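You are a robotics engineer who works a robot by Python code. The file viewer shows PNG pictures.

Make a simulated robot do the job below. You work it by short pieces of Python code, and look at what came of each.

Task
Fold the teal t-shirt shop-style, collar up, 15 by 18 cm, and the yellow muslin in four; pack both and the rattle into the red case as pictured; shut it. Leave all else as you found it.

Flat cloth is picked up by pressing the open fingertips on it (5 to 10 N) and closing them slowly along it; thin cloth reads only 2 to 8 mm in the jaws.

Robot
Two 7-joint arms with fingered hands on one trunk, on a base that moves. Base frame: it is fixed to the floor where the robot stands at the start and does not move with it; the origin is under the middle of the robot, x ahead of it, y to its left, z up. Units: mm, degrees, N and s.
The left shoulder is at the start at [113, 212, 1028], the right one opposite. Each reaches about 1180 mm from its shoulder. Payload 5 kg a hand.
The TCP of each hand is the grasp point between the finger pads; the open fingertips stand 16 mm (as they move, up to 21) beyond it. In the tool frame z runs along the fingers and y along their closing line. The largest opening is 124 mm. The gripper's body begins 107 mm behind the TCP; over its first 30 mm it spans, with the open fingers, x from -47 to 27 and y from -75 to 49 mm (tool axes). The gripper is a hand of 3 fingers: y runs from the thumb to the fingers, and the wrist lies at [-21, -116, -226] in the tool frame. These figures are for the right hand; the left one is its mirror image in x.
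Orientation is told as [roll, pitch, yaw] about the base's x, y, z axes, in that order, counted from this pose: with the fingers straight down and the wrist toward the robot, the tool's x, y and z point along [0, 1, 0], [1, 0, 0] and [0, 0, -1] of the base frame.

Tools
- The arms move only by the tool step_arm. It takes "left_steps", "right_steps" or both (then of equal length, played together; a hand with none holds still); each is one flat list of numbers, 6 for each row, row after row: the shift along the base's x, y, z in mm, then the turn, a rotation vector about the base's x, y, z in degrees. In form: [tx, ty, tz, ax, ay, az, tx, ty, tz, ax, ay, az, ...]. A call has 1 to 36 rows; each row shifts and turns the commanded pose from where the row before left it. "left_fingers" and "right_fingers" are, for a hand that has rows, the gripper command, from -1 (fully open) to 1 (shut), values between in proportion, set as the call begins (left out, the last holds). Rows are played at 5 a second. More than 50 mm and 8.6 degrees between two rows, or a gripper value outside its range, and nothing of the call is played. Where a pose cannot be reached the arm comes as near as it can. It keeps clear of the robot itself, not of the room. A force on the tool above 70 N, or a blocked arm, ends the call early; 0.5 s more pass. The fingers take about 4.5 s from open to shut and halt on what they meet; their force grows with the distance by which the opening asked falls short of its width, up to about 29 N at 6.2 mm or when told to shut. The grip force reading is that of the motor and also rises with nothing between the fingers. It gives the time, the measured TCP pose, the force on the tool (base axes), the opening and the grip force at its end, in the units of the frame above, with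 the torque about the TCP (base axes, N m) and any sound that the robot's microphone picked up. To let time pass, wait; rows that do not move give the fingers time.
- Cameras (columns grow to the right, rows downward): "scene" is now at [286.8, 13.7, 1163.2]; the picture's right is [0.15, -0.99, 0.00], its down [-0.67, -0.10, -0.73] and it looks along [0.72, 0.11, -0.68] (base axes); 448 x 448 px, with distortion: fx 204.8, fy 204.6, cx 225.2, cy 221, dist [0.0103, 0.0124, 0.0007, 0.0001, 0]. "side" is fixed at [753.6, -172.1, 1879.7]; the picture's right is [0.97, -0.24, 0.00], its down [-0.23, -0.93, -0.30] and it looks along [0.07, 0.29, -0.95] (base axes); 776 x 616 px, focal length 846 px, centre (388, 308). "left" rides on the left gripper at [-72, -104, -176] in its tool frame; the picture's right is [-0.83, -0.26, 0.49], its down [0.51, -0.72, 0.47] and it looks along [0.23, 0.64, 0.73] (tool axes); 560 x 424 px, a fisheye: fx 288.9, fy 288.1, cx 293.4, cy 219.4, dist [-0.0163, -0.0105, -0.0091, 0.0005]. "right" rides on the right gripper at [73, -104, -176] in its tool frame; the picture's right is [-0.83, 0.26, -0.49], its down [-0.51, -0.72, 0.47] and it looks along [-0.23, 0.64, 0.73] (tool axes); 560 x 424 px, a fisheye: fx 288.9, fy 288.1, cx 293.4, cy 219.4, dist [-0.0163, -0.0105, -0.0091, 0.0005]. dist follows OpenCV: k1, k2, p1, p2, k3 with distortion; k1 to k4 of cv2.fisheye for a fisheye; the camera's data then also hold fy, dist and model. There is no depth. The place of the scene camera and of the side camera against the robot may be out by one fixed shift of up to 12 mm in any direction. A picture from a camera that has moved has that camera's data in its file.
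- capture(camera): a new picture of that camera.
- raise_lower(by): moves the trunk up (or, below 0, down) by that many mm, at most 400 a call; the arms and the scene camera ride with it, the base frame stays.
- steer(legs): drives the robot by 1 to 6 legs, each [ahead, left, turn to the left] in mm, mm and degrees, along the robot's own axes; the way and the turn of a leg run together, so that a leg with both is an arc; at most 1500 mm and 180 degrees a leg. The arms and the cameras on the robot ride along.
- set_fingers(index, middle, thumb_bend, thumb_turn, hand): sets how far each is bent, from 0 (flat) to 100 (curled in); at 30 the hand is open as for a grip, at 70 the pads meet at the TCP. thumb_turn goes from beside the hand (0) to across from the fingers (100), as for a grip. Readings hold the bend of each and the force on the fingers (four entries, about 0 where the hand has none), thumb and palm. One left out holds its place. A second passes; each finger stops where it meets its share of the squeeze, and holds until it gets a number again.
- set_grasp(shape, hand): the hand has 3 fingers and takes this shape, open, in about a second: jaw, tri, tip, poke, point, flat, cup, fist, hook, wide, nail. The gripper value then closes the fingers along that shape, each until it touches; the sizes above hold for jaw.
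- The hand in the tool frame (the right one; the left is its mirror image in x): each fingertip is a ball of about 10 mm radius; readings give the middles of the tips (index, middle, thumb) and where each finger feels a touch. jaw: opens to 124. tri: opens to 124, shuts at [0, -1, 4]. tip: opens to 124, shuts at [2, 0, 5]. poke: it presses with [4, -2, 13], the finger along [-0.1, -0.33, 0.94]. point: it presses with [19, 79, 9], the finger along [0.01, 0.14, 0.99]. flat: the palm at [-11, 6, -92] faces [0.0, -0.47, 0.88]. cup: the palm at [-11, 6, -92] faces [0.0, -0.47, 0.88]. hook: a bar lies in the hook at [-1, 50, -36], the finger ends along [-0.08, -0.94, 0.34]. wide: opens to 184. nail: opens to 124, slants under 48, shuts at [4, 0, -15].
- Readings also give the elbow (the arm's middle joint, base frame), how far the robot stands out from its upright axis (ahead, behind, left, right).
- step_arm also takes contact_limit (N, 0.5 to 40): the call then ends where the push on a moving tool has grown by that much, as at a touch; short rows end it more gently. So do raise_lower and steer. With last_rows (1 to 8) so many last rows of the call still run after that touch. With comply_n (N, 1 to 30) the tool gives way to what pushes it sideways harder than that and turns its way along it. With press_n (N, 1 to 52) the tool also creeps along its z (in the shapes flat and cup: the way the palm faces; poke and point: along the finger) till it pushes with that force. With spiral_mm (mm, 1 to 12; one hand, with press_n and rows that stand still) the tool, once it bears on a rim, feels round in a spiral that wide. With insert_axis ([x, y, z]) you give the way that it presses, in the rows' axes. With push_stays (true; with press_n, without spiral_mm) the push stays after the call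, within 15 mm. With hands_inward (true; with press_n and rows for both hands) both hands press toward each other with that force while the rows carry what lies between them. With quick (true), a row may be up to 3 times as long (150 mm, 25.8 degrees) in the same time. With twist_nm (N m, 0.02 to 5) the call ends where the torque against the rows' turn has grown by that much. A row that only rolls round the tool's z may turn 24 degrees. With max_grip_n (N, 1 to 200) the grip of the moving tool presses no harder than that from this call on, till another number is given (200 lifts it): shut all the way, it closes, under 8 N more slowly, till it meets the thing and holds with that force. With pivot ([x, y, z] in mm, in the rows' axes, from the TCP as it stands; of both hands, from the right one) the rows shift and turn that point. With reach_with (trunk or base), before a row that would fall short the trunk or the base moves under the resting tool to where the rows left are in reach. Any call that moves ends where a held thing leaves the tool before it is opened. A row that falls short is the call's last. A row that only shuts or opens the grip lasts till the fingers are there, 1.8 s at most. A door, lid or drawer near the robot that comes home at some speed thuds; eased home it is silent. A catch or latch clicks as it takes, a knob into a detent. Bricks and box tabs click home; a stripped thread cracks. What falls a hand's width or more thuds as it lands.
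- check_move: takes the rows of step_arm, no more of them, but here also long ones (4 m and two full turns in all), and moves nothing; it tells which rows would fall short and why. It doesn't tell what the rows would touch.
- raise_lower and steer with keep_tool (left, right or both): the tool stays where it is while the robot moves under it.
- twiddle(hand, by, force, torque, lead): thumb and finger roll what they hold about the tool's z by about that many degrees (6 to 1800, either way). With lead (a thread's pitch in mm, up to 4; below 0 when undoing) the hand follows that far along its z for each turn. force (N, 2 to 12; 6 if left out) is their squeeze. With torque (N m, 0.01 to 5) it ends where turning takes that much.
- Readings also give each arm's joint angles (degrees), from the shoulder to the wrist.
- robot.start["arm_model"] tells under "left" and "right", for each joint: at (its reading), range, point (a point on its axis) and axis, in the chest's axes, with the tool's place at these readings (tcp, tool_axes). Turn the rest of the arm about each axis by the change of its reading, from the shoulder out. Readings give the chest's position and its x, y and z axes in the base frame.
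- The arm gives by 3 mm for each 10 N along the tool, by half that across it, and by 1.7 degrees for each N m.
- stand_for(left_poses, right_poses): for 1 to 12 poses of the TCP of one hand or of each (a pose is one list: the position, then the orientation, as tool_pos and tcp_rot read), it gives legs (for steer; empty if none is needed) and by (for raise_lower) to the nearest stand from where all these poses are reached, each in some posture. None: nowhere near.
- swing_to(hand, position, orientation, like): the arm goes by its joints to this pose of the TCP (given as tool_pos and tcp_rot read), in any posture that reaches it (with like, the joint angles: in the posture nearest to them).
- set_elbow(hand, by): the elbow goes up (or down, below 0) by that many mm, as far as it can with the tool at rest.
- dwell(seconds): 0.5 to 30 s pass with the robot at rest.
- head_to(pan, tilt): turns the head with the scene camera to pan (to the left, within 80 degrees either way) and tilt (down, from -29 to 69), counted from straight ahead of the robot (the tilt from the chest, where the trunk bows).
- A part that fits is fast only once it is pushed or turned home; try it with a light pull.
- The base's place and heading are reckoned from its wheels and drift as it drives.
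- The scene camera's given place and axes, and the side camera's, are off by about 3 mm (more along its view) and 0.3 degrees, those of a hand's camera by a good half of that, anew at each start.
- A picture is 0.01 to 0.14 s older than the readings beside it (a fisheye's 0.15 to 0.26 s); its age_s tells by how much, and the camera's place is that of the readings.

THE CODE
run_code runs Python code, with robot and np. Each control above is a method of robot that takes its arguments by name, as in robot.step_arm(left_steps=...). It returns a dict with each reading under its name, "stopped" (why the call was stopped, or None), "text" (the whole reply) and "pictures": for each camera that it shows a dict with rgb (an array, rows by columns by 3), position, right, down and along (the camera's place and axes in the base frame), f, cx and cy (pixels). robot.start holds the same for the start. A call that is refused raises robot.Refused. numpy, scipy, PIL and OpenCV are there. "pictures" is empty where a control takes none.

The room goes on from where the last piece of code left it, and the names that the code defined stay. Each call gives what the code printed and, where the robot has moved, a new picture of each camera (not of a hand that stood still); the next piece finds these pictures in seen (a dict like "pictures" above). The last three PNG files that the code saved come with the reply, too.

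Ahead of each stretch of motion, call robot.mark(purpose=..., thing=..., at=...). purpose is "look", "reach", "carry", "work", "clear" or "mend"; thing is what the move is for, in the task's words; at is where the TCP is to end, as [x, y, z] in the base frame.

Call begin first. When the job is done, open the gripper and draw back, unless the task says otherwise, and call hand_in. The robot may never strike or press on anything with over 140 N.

Request:
begin()

```text
The code runs in /workdir/runs/start0.
time: 0.0
left_tool_pos: [659.2, 335.4, 961.9]
left_tcp_rot: [-0.3, 0.0, -0.3]
left_ft_force: [0.0, 0.0, 0.0]
left_moment: [0.0, 0.0, 0.0]
left_gripper_width: 123.9
left_finger_force: 0.0
left_shape: jaw
left_bend: [30.0, 30.0, 30.0, 97.0]
left_finger forces: [0.1, 0.0, 0.1, 0.0, 0.0, 0.0]
left_fingertips: [[-8.7, 71.4, 4.4], [16.3, 72.5, 4.6], [-1.4, -72.2, 2.7]]
left_joint angles: [97.4, 66.5, -29.0, 126.1, 69.2, -97.8, 44.7]
left_elbow: [305.0, 642.9, 946.0]
right_tool_pos: [678.0, -150.5, 960.9]
right_tcp_rot: [0.0, 0.5, -0.2]
right_ft_force: [0.0, 0.0, 0.0]
right_moment: [0.0, 0.0, 0.0]
right_gripper_width: 123.8
right_finger_force: 0.0
right_shape: jaw
right_bend: [30.0, 30.0, 30.0, 97.0]
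right_finger forces: [0.0, 0.0, 0.0, 0.0, 0.1, 0.0]
right_fingertips: [[9.5, 70.6, 3.7], [-15.6, 71.2, 5.3], [0.1, -72.3, 1.9]]
right_joint angles: [127.4, 51.6, -65.2, 126.3, 67.7, -98.1, 68.2]
right_elbow: [436.0, -566.0, 1032.9]
trunk travel left (down, up): [-217.0, 346.0]
robot x, y, heading: [-0.7, -2.5, 0.0]
stands out: [770.0, 300.0, 740.0, 650.0]
chest position: [97.2, -0.1, 1040.2]
chest axes: [[0.7763, 0.0, -0.6304], [0.0, 1.0, 0.0], [0.6304, 0.0, 0.7763]]
head pan, tilt: [8.6, 43.0]
at 0 s; pictures: scene, right, left, side
```

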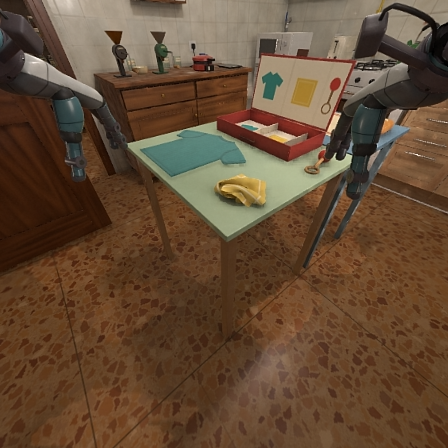

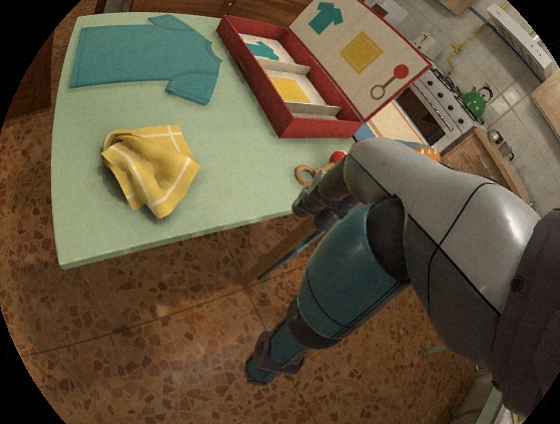

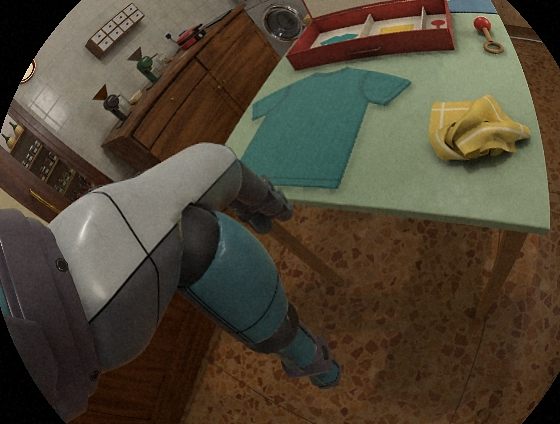

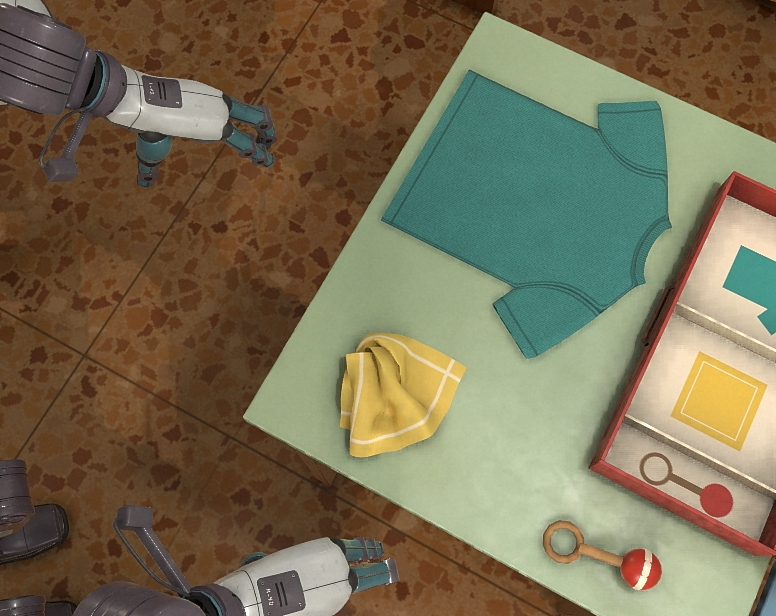

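```python
import numpy as np, cv2
from PIL import Image
s=robot.start
for k,v in s.items():
    if k not in('pictures','text'): print(k, v)
for k,p in s['pictures'].items():
    print(k,{a:b for a,b in p.items() if a!='rgb'})
print([m for m in dir(robot) if not m.startswith('_')])
def save(p,name,box=None,sc=2):
    im=Image.fromarray(p['rgb'] if isinstance(p,dict) else p)
    if box: im=im.crop(box)
    im=im.resize((int(im.width*sc),int(im.height*sc)),Image.LANCZOS); im.save(name)
P0=s['pictures']
save(P0['side'],'a.png',None,2)
save(P0['scene'],'b.png',(110,30,410,260),4)
save(P0['right'],'c.png',(30,0,460,290),3)
```

```text
stopped None
time 0.0
left_tool_pos [659.2, 335.4, 961.9]
left_tcp_rot [-0.3, 0.0, -0.3]
left_ft_force [0.0, 0.0, 0.0]
left_moment [0.0, 0.0, 0.0]
left_gripper_width 123.9
left_finger_force 0.0
left_shape jaw
left_bend [30.0, 30.0, 30.0, 97.0]
left_finger forces [0.1, 0.0, 0.1, 0.0, 0.0, 0.0]
left_fingertips [[-8.7, 71.4, 4.4], [16.3, 72.5, 4.6], [-1.4, -72.2, 2.7]]
left_joint angles [97.4, 66.5, -29.0, 126.1, 69.2, -97.8, 44.7]
left_elbow [305.0, 642.9, 946.0]
right_tool_pos [678.0, -150.5, 960.9]
right_tcp_rot [0.0, 0.5, -0.2]
right_ft_force [0.0, 0.0, 0.0]
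right_moment [0.0, 0.0, 0.0]
right_gripper_width 123.8
right_finger_force 0.0
right_shape jaw
right_bend [30.0, 30.0, 30.0, 97.0]
right_finger forces [0.0, 0.0, 0.0, 0.0, 0.1, 0.0]
right_fingertips [[9.5, 70.6, 3.7], [-15.6, 71.2, 5.3], [0.1, -72.3, 1.9]]
right_joint angles [127.4, 51.6, -65.2, 126.3, 67.7, -98.1, 68.2]
right_elbow [436.0, -566.0, 1032.9]
trunk travel left (down, up) [-217.0, 346.0]
robot x, y, heading [-0.7, -2.5, 0.0]
stands out [770.0, 300.0, 740.0, 650.0]
chest position [97.2, -0.1, 1040.2]
chest axes [[0.7763, 0.0, -0.6304], [0.0, 1.0, 0.0], [0.6304, 0.0, 0.7763]]
head pan, tilt [8.6, 43.0]
arm_model {'left': {'at': [97.42, 66.5, -29.05, 126.05, 69.17, -97.81, 44.72], 'range': [[-66.0, 170.0], [-23.0, 147.0], [-147.0, 147.0], [2.0, 144.0], [-164.0, 164.0], [-115.0, 115.0], [-172.0, 172.0]], 'point': [[20.0, 127.9, 0.0], [20.0, 211.7, 0.0], [76.7, 343.3, 7.4], [220.9, 643.5, 57.8], [244.0, 567.6, 180.2], [253.9, 358.6, 395.5], [307.3, 358.2, 382.3]], 'axis': [[0.0, -1.0, 0.0], [-0.1292, 0.0, 0.9916], [-0.3954, -0.9171, -0.0515], [0.8577, -0.3485, -0.3779], [-0.033, 0.6963, -0.717], [-0.1745, -0.7104, -0.6818], [-0.9705, 0.0071, 0.241]], 'slides': [False, False, False, False, False, False, False], 'tcp': [485.8, 335.5, 293.4], 'tool_axes': [[0.0069, 1.0, -0.0015], [0.7765, -0.0044, 0.6301], [0.6301, -0.0055, -0.7765]]}, 'right': {'at': [127.37, 51.58, -65.2, 126.31, 67.69, -98.08, 68.15], 'range': [[-66.0, 170.0], [-23.0, 147.0], [-147.0, 147.0], [2.0, 144.0], [-164.0, 164.0], [-115.0, 115.0], [-172.0, 172.0]], 'point': [[20.0, -128.0, 0.0], [20.0, -211.7, 0.0], [90.9, -324.2, 54.1], [267.4, -566.3, 207.9], [282.4, -447.2, 290.6], [269.7, -171.3, 408.7], [323.0, -171.5, 395.0]], 'axis': [[0.0, -1.0, 0.0], [0.6069, 0.0, -0.7948], [0.4939, -0.7835, 0.3771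], [-0.8121, -0.2607, 0.522], [-0.0422, 0.9185, 0.3931], [0.2301, -0.3739, 0.8984], [0.9685, -0.0021, -0.2489]], 'slides': [False, False, False, False, False, False, False], 'tcp': [500.9, -150.4, 304.6], 'tool_axes': [[0.0025, 1.0, 0.0014], [0.7817, -0.0028, 0.6237], [0.6237, -0.0005, -0.7817]]}}
scene {'position': array([ 286.8,   13.7, 1163.2]), 'right': array([ 0.1502, -0.9887,  0.    ]), 'down': array([-0.6749, -0.1025, -0.7308]), 'along': array([ 0.7225,  0.1097, -0.6826]), 'f': 204.8, 'cx': 225.2, 'cy': 221.0, 'fy': 204.6, 'dist': array([0.0103, 0.0124, 0.0007, 0.0001, 0.    ]), 'model': 'radial', 'age_s': 0.107}
right {'position': array([ 575.3,  -77.7, 1138.8]), 'right': array([ 0.2635, -0.8309,  0.49  ]), 'down': array([-0.7274, -0.5048, -0.465 ]), 'along': array([ 0.6337, -0.2339, -0.7374]), 'f': 288.9, 'cx': 293.4, 'cy': 219.4, 'fy': 288.1, 'dist': array([-0.0163, -0.0105, -0.0091,  0.0005]), 'model': 'fisheye', 'age_s': 0.163}
left {'position': array([ 555. ,  264.2, 1139.2]), 'right': array([-0.2657, -0.8316, -0.4878]), 'down': array([-0.7196,  0.5078, -0.4736]), 'along': array([ 0.6416,  0.2252, -0.7333]), 'f': 288.9, 'cx': 293.4, 'cy': 219.4, 'fy': 288.1, 'dist': array([-0.0163, -0.0105, -0.0091,  0.0005]), 'model': 'fisheye', 'age_s': 0.231}
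side {'position': array([ 753.6, -172.1, 1879.7]), 'right': array([ 0.9702, -0.2422,  0.    ]), 'down': array([-0.231 , -0.9255, -0.3003]), 'along': array([ 0.0727,  0.2913, -0.9539]), 'f': 846.2, 'cx': 388.0, 'cy': 308.0, 'age_s': 0.115}
['Refused', 'start']
at 0 s; pictures: a.png, b.png, c.png
```

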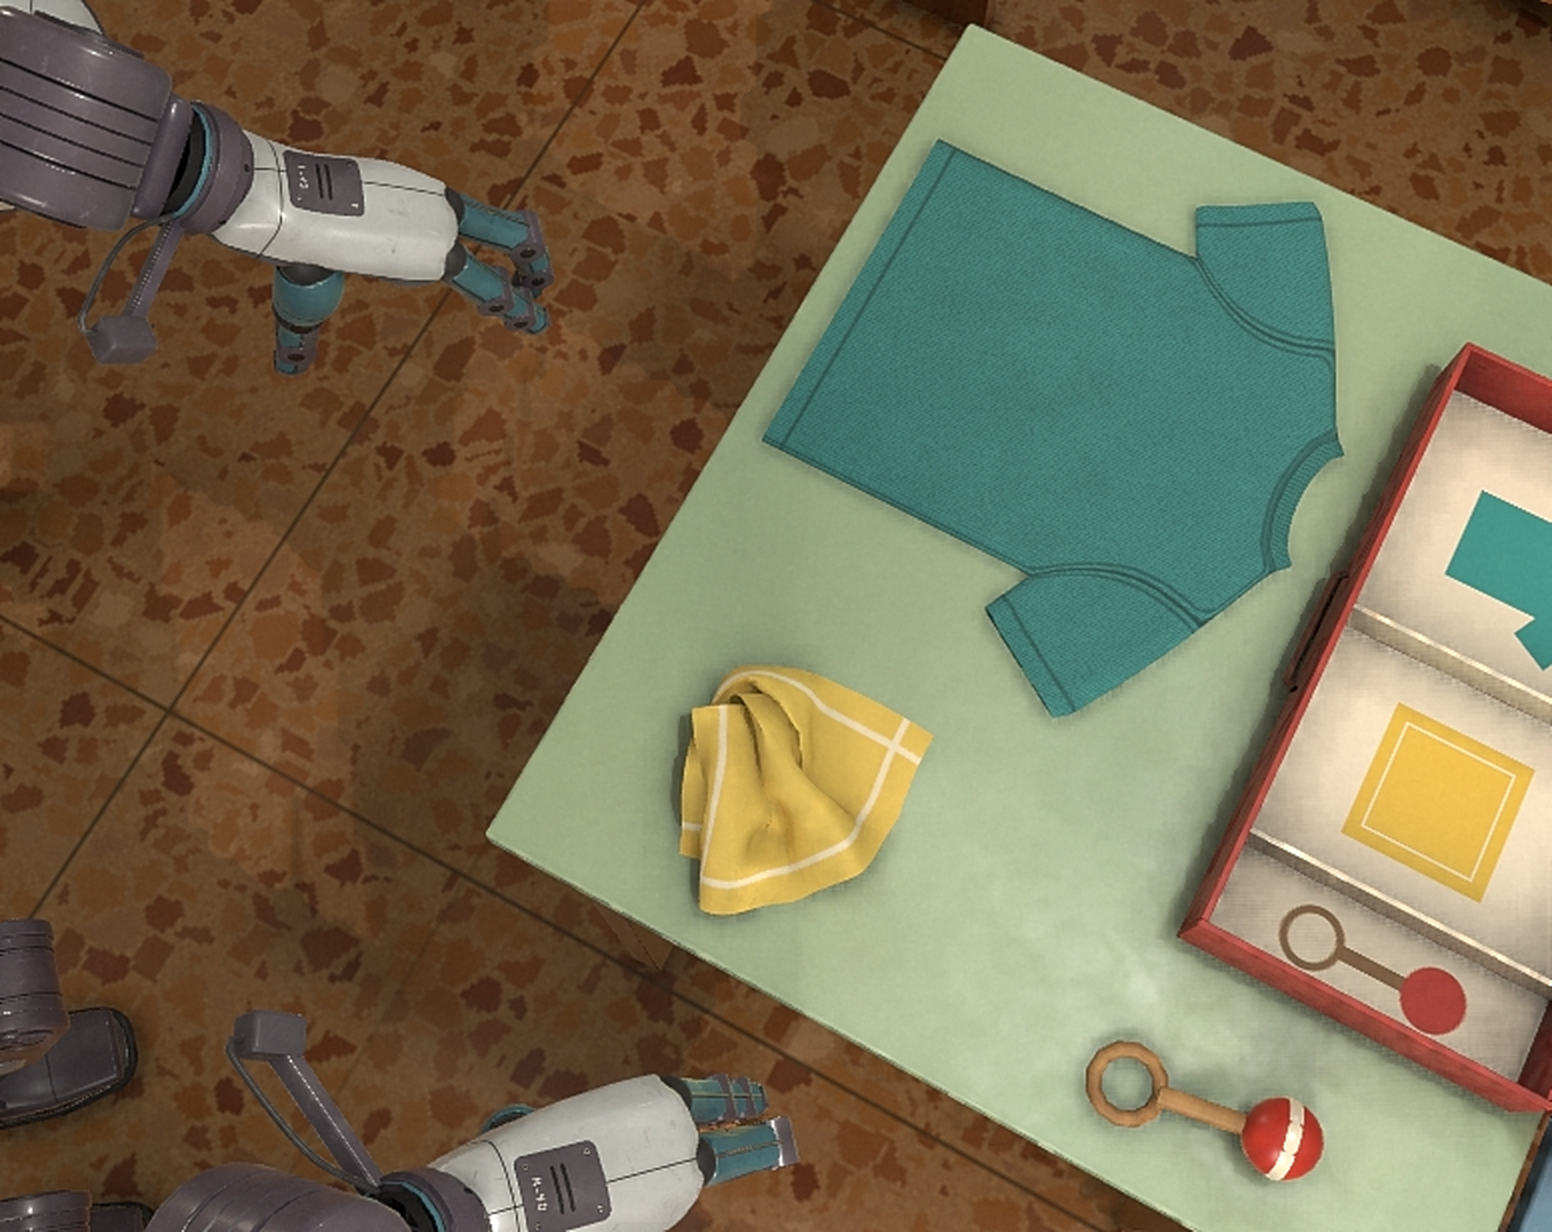

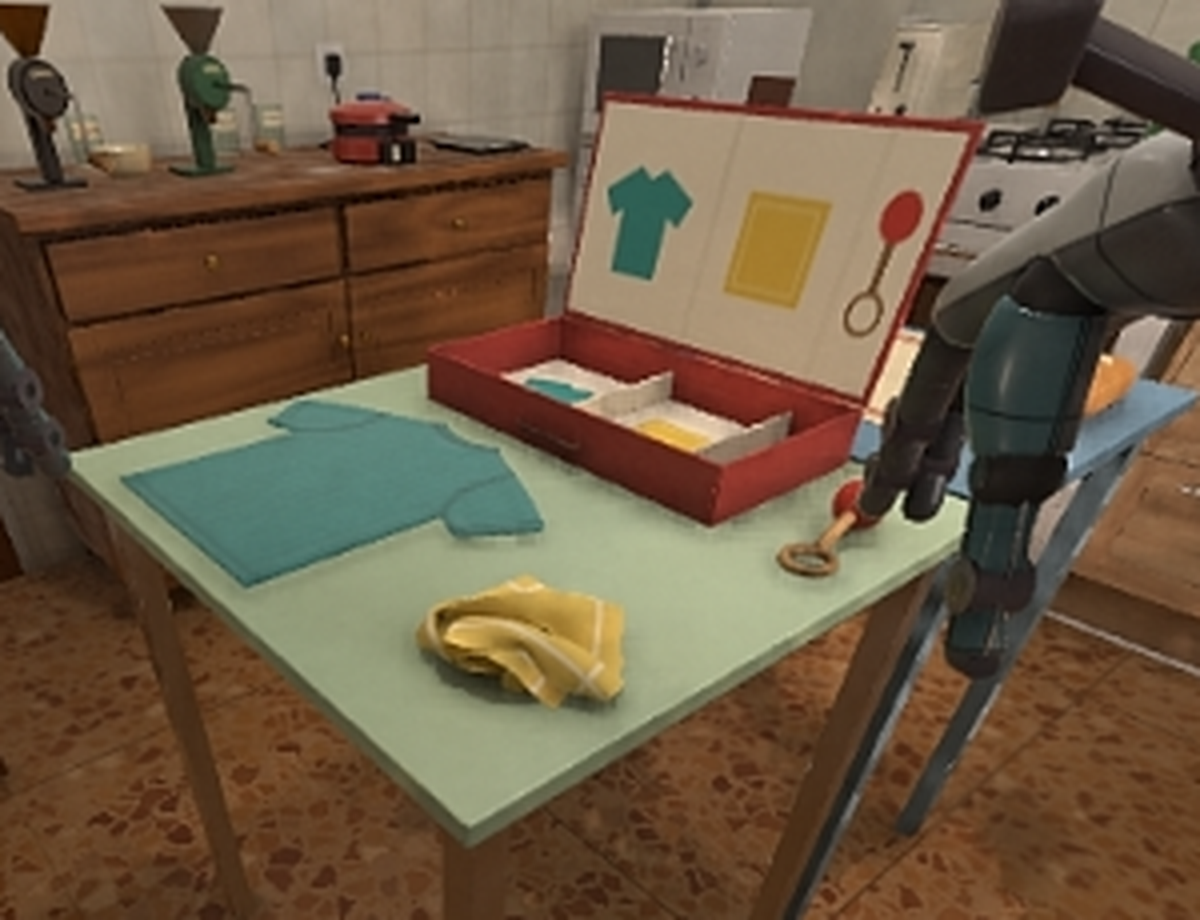

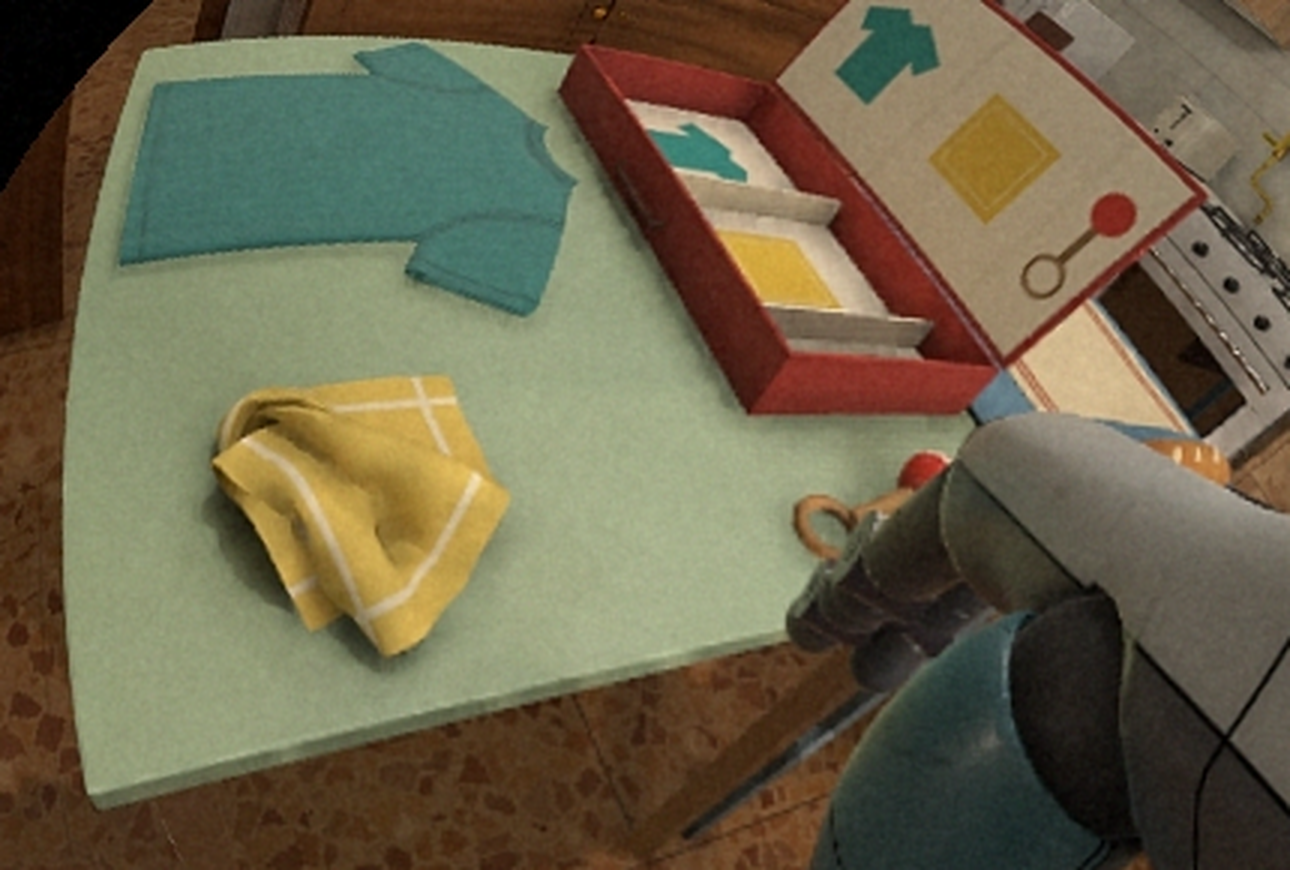

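```python
from scipy.spatial.transform import Rotation as Rot
from scipy.optimize import least_squares
np.set_printoptions(precision=1,suppress=True,linewidth=160)
def camR(p): return np.array([p['right'],p['down'],p['along']],float)
def K(p): return np.array([[p['f'],0,p['cx']],[0,p.get('fy',p['f']),p['cy']],[0,0,1]],float)
def ray(p,uv):
    uv=np.array(uv,float).reshape(-1,1,2)
    m=p.get('model')
    if m=='fisheye': n=cv2.fisheye.undistortPoints(uv,K(p),np.array(p['dist'],float))
    elif m=='radial': n=cv2.undistortPoints(uv,K(p),np.array(p['dist'],float))
    else: n=cv2.undistortPoints(uv,K(p),None)
    n=n.reshape(-1,2); d=np.c_[n,np.ones(len(n))]@camR(p)
    d/=np.linalg.norm(d,axis=1)[:,None]
    return d[0] if len(d)==1 else d
def proj(p,X):
    X=np.array(X,float).reshape(-1,3); c=(X-np.array(p['position']))@camR(p).T
    m=p.get('model')
    if m=='fisheye':
        r=np.hypot(c[:,0],c[:,1]); th=np.arctan2(r,c[:,2]); k=p['dist']
        td=th*(1+k[0]*th**2+k[1]*th**4+k[2]*th**6+k[3]*th**8)
        uv=np.c_[p['f']*td*c[:,0]/np.maximum(r,1e-9)+p['cx'],p['fy']*td*c[:,1]/np.maximum(r,1e-9)+p['cy']]
    else:
        uv=cv2.projectPoints(c,np.zeros(3),np.zeros(3),K(p),np.array(p['dist'],float) if m=='radial' else None)[0].reshape(-1,2)
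    return uv[0] if len(uv)==1 else uv
def onz(p,uv,z):
    d=ray(p,uv); o=np.array(p['position'])
    if d.ndim==1: return o+d*(z-o[2])/d[2]
    return o+d*((z-o[2])/d[:,2])[:,None]
def tri(obs):
    A=np.zeros((3,3));b=np.zeros(3)
    for p,uv in obs:
        d=ray(p,uv);M=np.eye(3)-np.outer(d,d);A+=M;b+=M@np.array(p['position'])
    X=np.linalg.solve(A,b)
    return X,[np.round(proj(p,X)-np.array(uv),1) for p,uv in obs]
sd=lambda u,v:(P0['side'],(u/2-.25,v/2-.25))
sc=lambda u,v:(P0['scene'],(110+u/4-.37,30+v/4-.37))
rt=lambda u,v:(P0['right'],(30+u/3-.33,v/3-.33))
lf=lambda u,v:(P0['left'],(u,v))
for n,o in dict(
 tabnear=[sd(487,835),sc(469,826),rt(97,797),lf(549,229)],
 tableft=[sd(971,24),rt(144,49)],
 hemR=[sd(763,440),sc(246,586),rt(119,265),lf(337,187)],
 hemL=[sd(938,140),sc(122,479),rt(155,85)],
 slvR1=[sd(1056,718),sc(543,531),rt(529,317),lf(411,82)],
 slvR2=[sd(986,608),sc(450,535),rt(405,270),lf(386,104)],
 colR=[sd(1290,567),sc(499,449),rt(577,181)],
 caseFR=[sd(1178,936),sc(721,467),rt(789,353)],
 caseFL=[sd(1468,343),sc(428,349),rt(584,45)],
 caseBR=[sd(1552,1112),sc(862,409),rt(1000,367)],
 caseFRb=[sc(712,525),rt(750,413),lf(453,50)],
 lidR=[sc(983,122),rt(1207,195)],
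 ball=[sd(1282,1138),lf(482,24)],
 ring=[sd(1126,1083),sc(808,558),lf(494,46)],
 mA=[sd(932,737),sc(527,574),rt(452,377)],
 mB=[sd(703,912),sc(553,708),rt(387,658)],
 mC=[sd(693,707),rt(214,463)],
 mD=[sd(680,853),rt(312,631)],
 ).items(): print(n,*tri(o))
save(P0['left'],'a.png',(220,0,560,240),4)
save(P0['side'],'b.png',(320,310,490,480),7)
save(P0['right'],'c.png',(85,105,220,235),8)
```

```text
tabnear [621.4  60.8 797. ] [array([ 1.5, -0.6]), array([-0.2,  0.1]), array([-0.9,  1.5]), array([ 0.4, -0.8])]
tableft [1092.7  579.8  793.7] [array([-0.1, -0. ]), array([ 0.1, -0. ])]
hemR [856.9 282.5 804.1] [array([-0.4, -0. ]), array([0.3, 0.2]), array([ 0.5, -1. ]), array([0.2, 0.8])]
hemL [1038.7  481.4  802.3] [array([0. , 1.1]), array([-0.3,  0.4]), array([ 0.6, -1. ])]
slvR1 [995.4  46.5 801.7] [array([-1.2, -0.7]), array([-0.3,  0.3]), array([ 1.9, -0.3]), array([-0. ,  0.3])]
slvR2 [968.8 127.5 806.6] [array([-2.4,  0.7]), array([ 0.3, -0.2]), array([ 1.8, -0.1]), array([-1.7,  0.9])]
colR [1179.4  110.1  799.8] [array([-1.6, -1.3]), array([-0.4,  0.5]), array([ 2.1, -0.2])]
caseFR [1015.2 -105.4  863.2] [array([-1.3, -6. ]), array([0.3, 0.3]), array([2.9, 1.7])]
caseFL [1326.7  214.8  853.6] [array([-0.5,  0.6]), array([-0.3,  0.8]), array([ 1.2, -1. ])]
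caseBR [1197.1 -256.4  854.3] [array([-0.9, -4.4]), array([-0.8,  0.6]), array([3. , 1.2])]
caseFRb [1027.4 -105.2  802.1] [array([-1.3,  0.5]), array([1.8, 0.2]), array([ 0.6, -0.4])]
lidR [ 611.3  -89.3 1134.6] [array([-0.4, -0.4]), array([1.3, 5. ])]
ball [1047.7 -239.3  822.2] [array([-0.2,  0.3]), array([-0.1, -0. ])]
ring [ 969.5 -186.7  807.9] [array([-0.4,  0.4]), array([ 0.1, -0. ]), array([-0.3, -0.1])]
mA [913.4  53.2 802.8] [array([-0.8, -0.5]), array([-0.1,  0.3]), array([ 1.1, -0.3])]
mB [748.   -4.6 790.9] [array([  0.9, -12.9]), array([7.9, 1.3]), array([-5.9, -0.2])]
mC [767.1 103.2 827.3] [array([-0.,  0.]), array([0., 0.])]
mD [737.2  19.1 804.9] [array([-0.5, -1. ]), array([1. , 0.5])]
at 0 s; pictures: a.png, b.png, c.png
```

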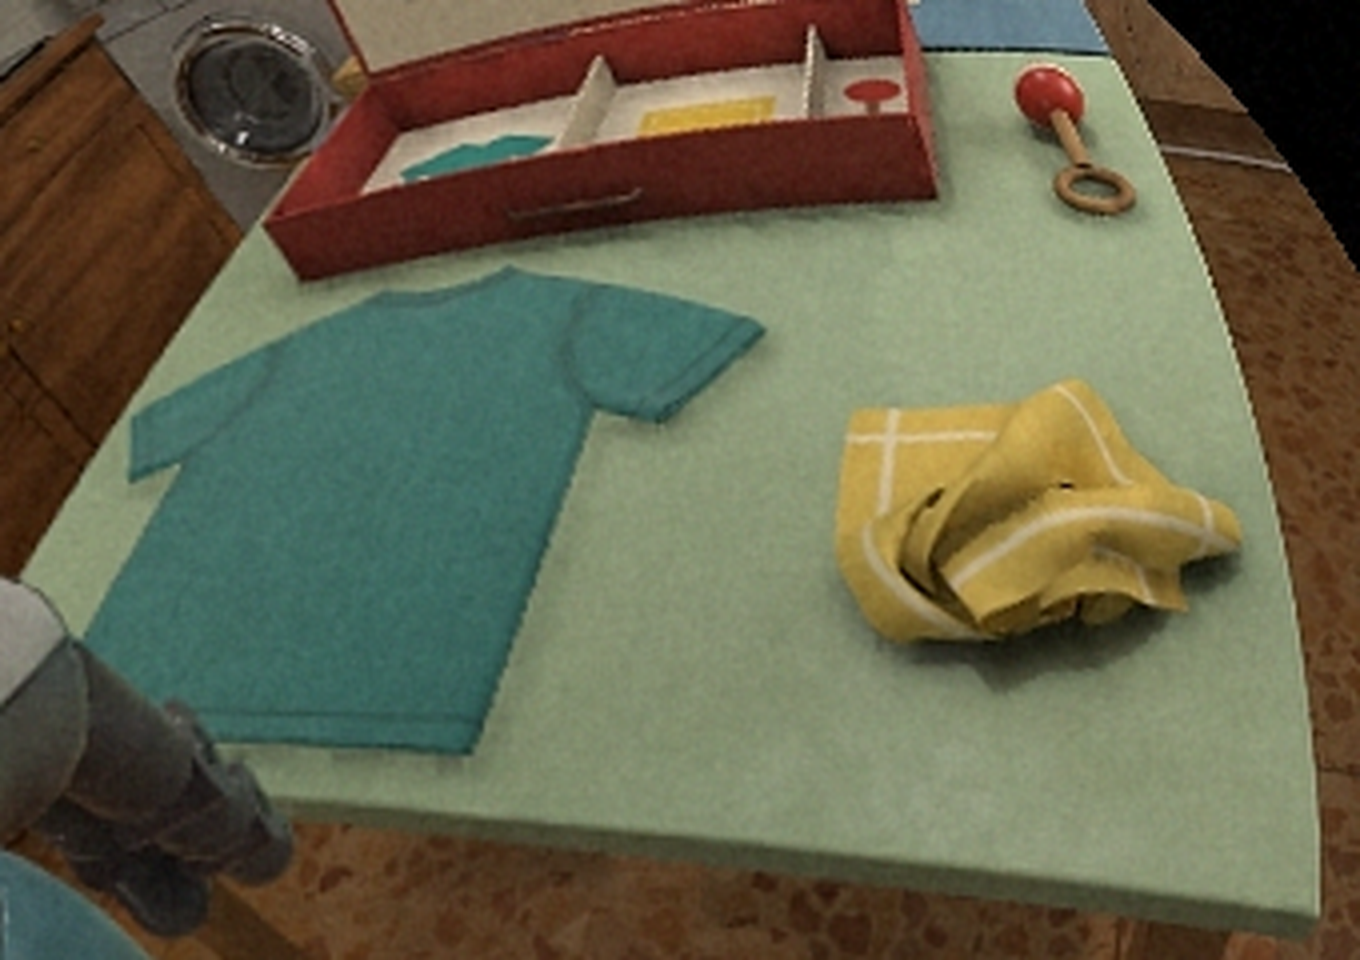

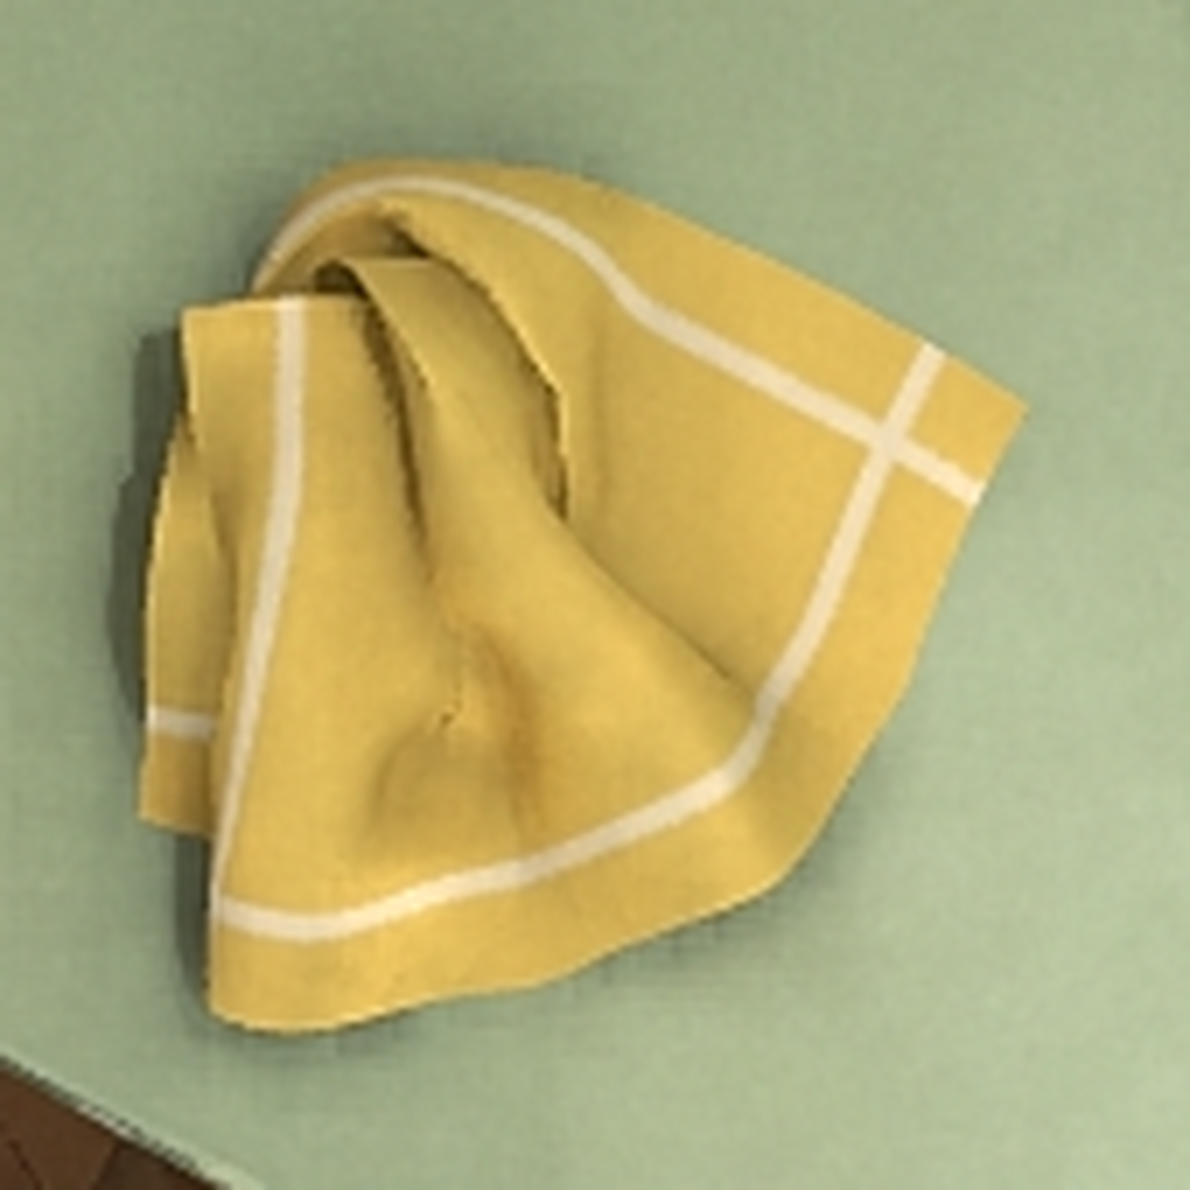

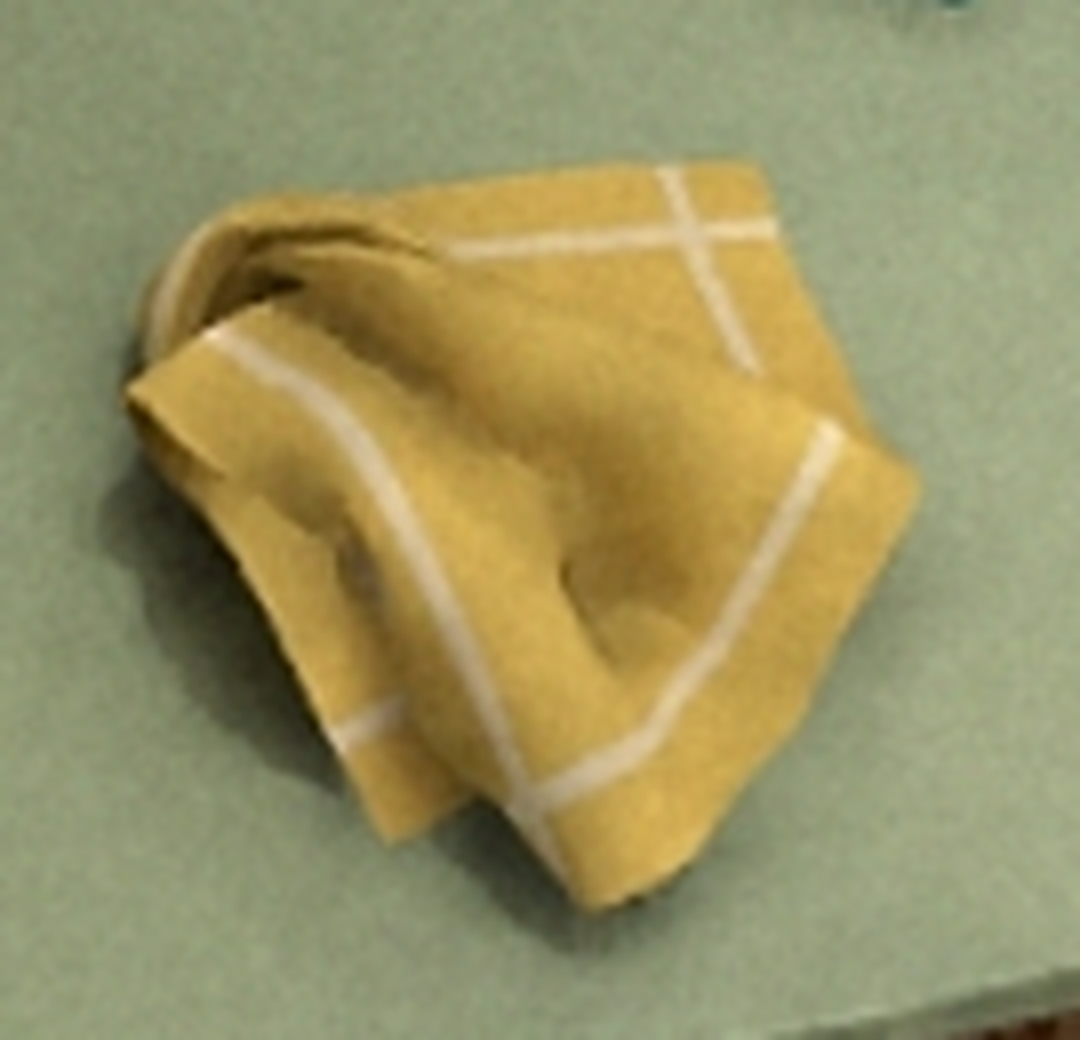

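```python
obs=dict(
 tabnear=[sd(487,835),sc(469,826),rt(97,794),lf(220+1320/4-.37,915/4-.37)],
 tableft=[sd(971,24),rt(144,49)],
 hemR=[sd(763,440),sc(246,586),rt(119,265),lf(220+473/4-.37,753/4-.37)],
 hemL=[sd(938,140),sc(122,479),rt(155,85)],
 slvR1=[sd(1056,718),sc(543,531),rt(529,317),lf(220+767/4-.37,329/4-.37)],
 slvR2=[sd(986,608),rt(405,270),lf(220+660/4-.37,423/4-.37)],
 colR=[sd(1290,567),sc(499,449),rt(577,181),lf(220+511/4-.37,266/4-.37)],
 slvL2=[sd(1196,207),sc(266,421),rt(353,54),lf(220+130/4-.37,483/4-.37)],
 caseFL=[sd(1468,343),sc(428,349),rt(584,45),lf(220+263/4-.37,222/4-.37)],
 ring=[sd(1126,1083),sc(808,558),lf(220+1095/4-.37,188/4-.37)],
 mA=[sd(932,737),sc(527,574),rt(452,377),lf(220+854/4-.37,409/4-.37)],
 mX=[(P0['side'],(320+887/7-.43,310+441/7-.43)),(P0['right'],(85+690/8-.44,105+235/8-.44)),lf(220+890/4-.37,438/4-.37)],
 mD=[(P0['side'],(320+140/7-.43,310+818/7-.43)),(P0['right'],(85+393/8-.44,105+842/8-.44)),lf(220+1187/4-.37,610/4-.37)],
)
names=list(obs); cams=['side','scene','right','left']
def adj(p,x):
    q=dict(p); R=Rot.from_rotvec(np.radians(x[3:6])).as_matrix()
    q['position']=np.array(p['position'])+x[:3]
    for k in('right','down','along'): q[k]=R@np.array(p[k])
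    return q
def res(x):
    C={id(P0[c]):adj(P0[c],x[6*i:6*i+6]) for i,c in enumerate(cams)}
    r=[]
    for j,n in enumerate(names):
        X=x[24+3*j:27+3*j]
        for p,uv in obs[n]: r+=list((proj(C[id(p)],X)-np.array(uv))/0.5)
    for i,c in enumerate(cams):
        r+=list(x[6*i:6*i+3]/(7 if i<2 else 3))+list(x[6*i+3:6*i+6]/0.3)
    Z={n:x[26+3*j] for j,n in enumerate(names)}
    for n,dz in dict(tableft=0,hemR=3,hemL=3,slvR1=3,slvR2=3,colR=3,slvL2=3,mA=2,mX=2).items(): r.append((Z[n]-Z['tabnear']-dz)/1.5)
    return np.array(r)
x0=np.r_[np.zeros(24),np.concatenate([tri(obs[n])[0] for n in names])]
sol=least_squares(res,x0); x=sol.x
print(np.round(x[:24].reshape(4,6),2).tolist(),np.abs(sol.fun).max())
for j,n in enumerate(names): print(n,x[24+3*j:27+3*j])
CAL={c:x[6*i:6*i+6].copy() for i,c in enumerate(cams)}
pts={n:x[24+3*j:27+3*j] for j,n in enumerate(names)}
O=pts['tabnear'].copy(); ZT=O[2]; V=pts['tableft']-O; V[2]=0; print(np.linalg.norm(V)); V/=np.linalg.norm(V); U=np.array([V[1],-V[0],0]); print(np.degrees(np.arctan2(U[1],U[0])))
def W(u,v,h=0): return O+u*U+v*V+np.array([0,0,h])
def T(X):
    d=np.array(X)-O; return np.stack([d@U,d@V,d[...,2]],-1)
def top(p,name,u0=-50,u1=750,v0=-50,v1=750,h=2,s=1.6,grid=50):
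    # picture up = +u, picture left = +v
    uu=u1-np.arange(int((u1-u0)*s))/s; vv=v1-np.arange(int((v1-v0)*s))/s
    VV,UU=np.meshgrid(vv,uu); X=O+UU[...,None]*U+VV[...,None]*V+np.array([0,0,h])
    uv=proj(p,X.reshape(-1,3)).reshape(UU.shape+(2,)).astype(np.float32)
    im=cv2.remap(np.ascontiguousarray(p['rgb']),uv[...,0],uv[...,1],cv2.INTER_CUBIC)
    raw=im.copy()
    if grid:
        ov=im.copy()
        for u in range(int(np.ceil(u0/grid)*grid),int(u1)+1,grid):
            y=int(round((u1-u)*s)); cv2.line(ov,(0,y),(im.shape[1],y),(0,0,0),1)
        for v in range(int(np.ceil(v0/grid)*grid),int(v1)+1,grid):
            xx=int(round((v1-v)*s)); cv2.line(ov,(xx,0),(xx,im.shape[0]),(0,0,0),1)
        im=cv2.addWeighted(im,.7,ov,.3,0)
        for u in range(int(np.ceil(u0/grid)*grid),int(u1)+1,grid): cv2.putText(im,str(u),(2,int((u1-u)*s)-2),0,.45,(255,255,255),1,cv2.LINE_AA)
        for v in range(int(np.ceil(v0/grid)*grid),int(v1)+1,grid): cv2.putText(im,str(v),(int((v1-v)*s)+2,12),0,.45,(255,255,255),1,cv2.LINE_AA)
    if name: Image.fromarray(im).save(name)
    return raw
SIDE=lambda p:adj(p,CAL['side'])
top(SIDE(P0['side']),'a.png')
top(adj(P0['scene'],CAL['scene']),'b.png',-1200,1000,-800,1800,h=-ZT,s=.5,grid=200)
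save(P0['scene'],'c.png',None,3)
print('robot in table frame',T([0,0,0]))
```

```text
[[4.03, 2.36, -3.43, -0.06, 0.01, -0.04], [2.46, 0.97, -4.23, -0.07, 0.16, 0.09], [-2.28, -1.94, 2.55, -0.21, 0.01, -0.22], [1.08, 1.32, -1.14, 0.21, 0.17, 0.24]] 1.5205046509958038
tabnear [623.2  61.7 792.2]
tableft [1096.5  579.   791.9]
hemR [861.9 285.9 795.5]
hemL [1044.4  485.9  795.2]
slvR1 [1001.4   47.1  794.7]
slvR2 [977.3 130.4 796.8]
colR [1185.7  110.   794.1]
slvL2 [1210.2  386.   796.6]
caseFL [1332.6  216.2  848.6]
ring [ 975.1 -185.3  799.7]
mA [919.4  54.3 794.8]
mX [892.7  55.1 794.2]
mD [741.3  20.1 795.4]
701.1315138627139
-42.454650618866374
robot in table frame [-418.2 -466.2 -792.2]
at 0 s; pictures: a.png, b.png, c.png
```

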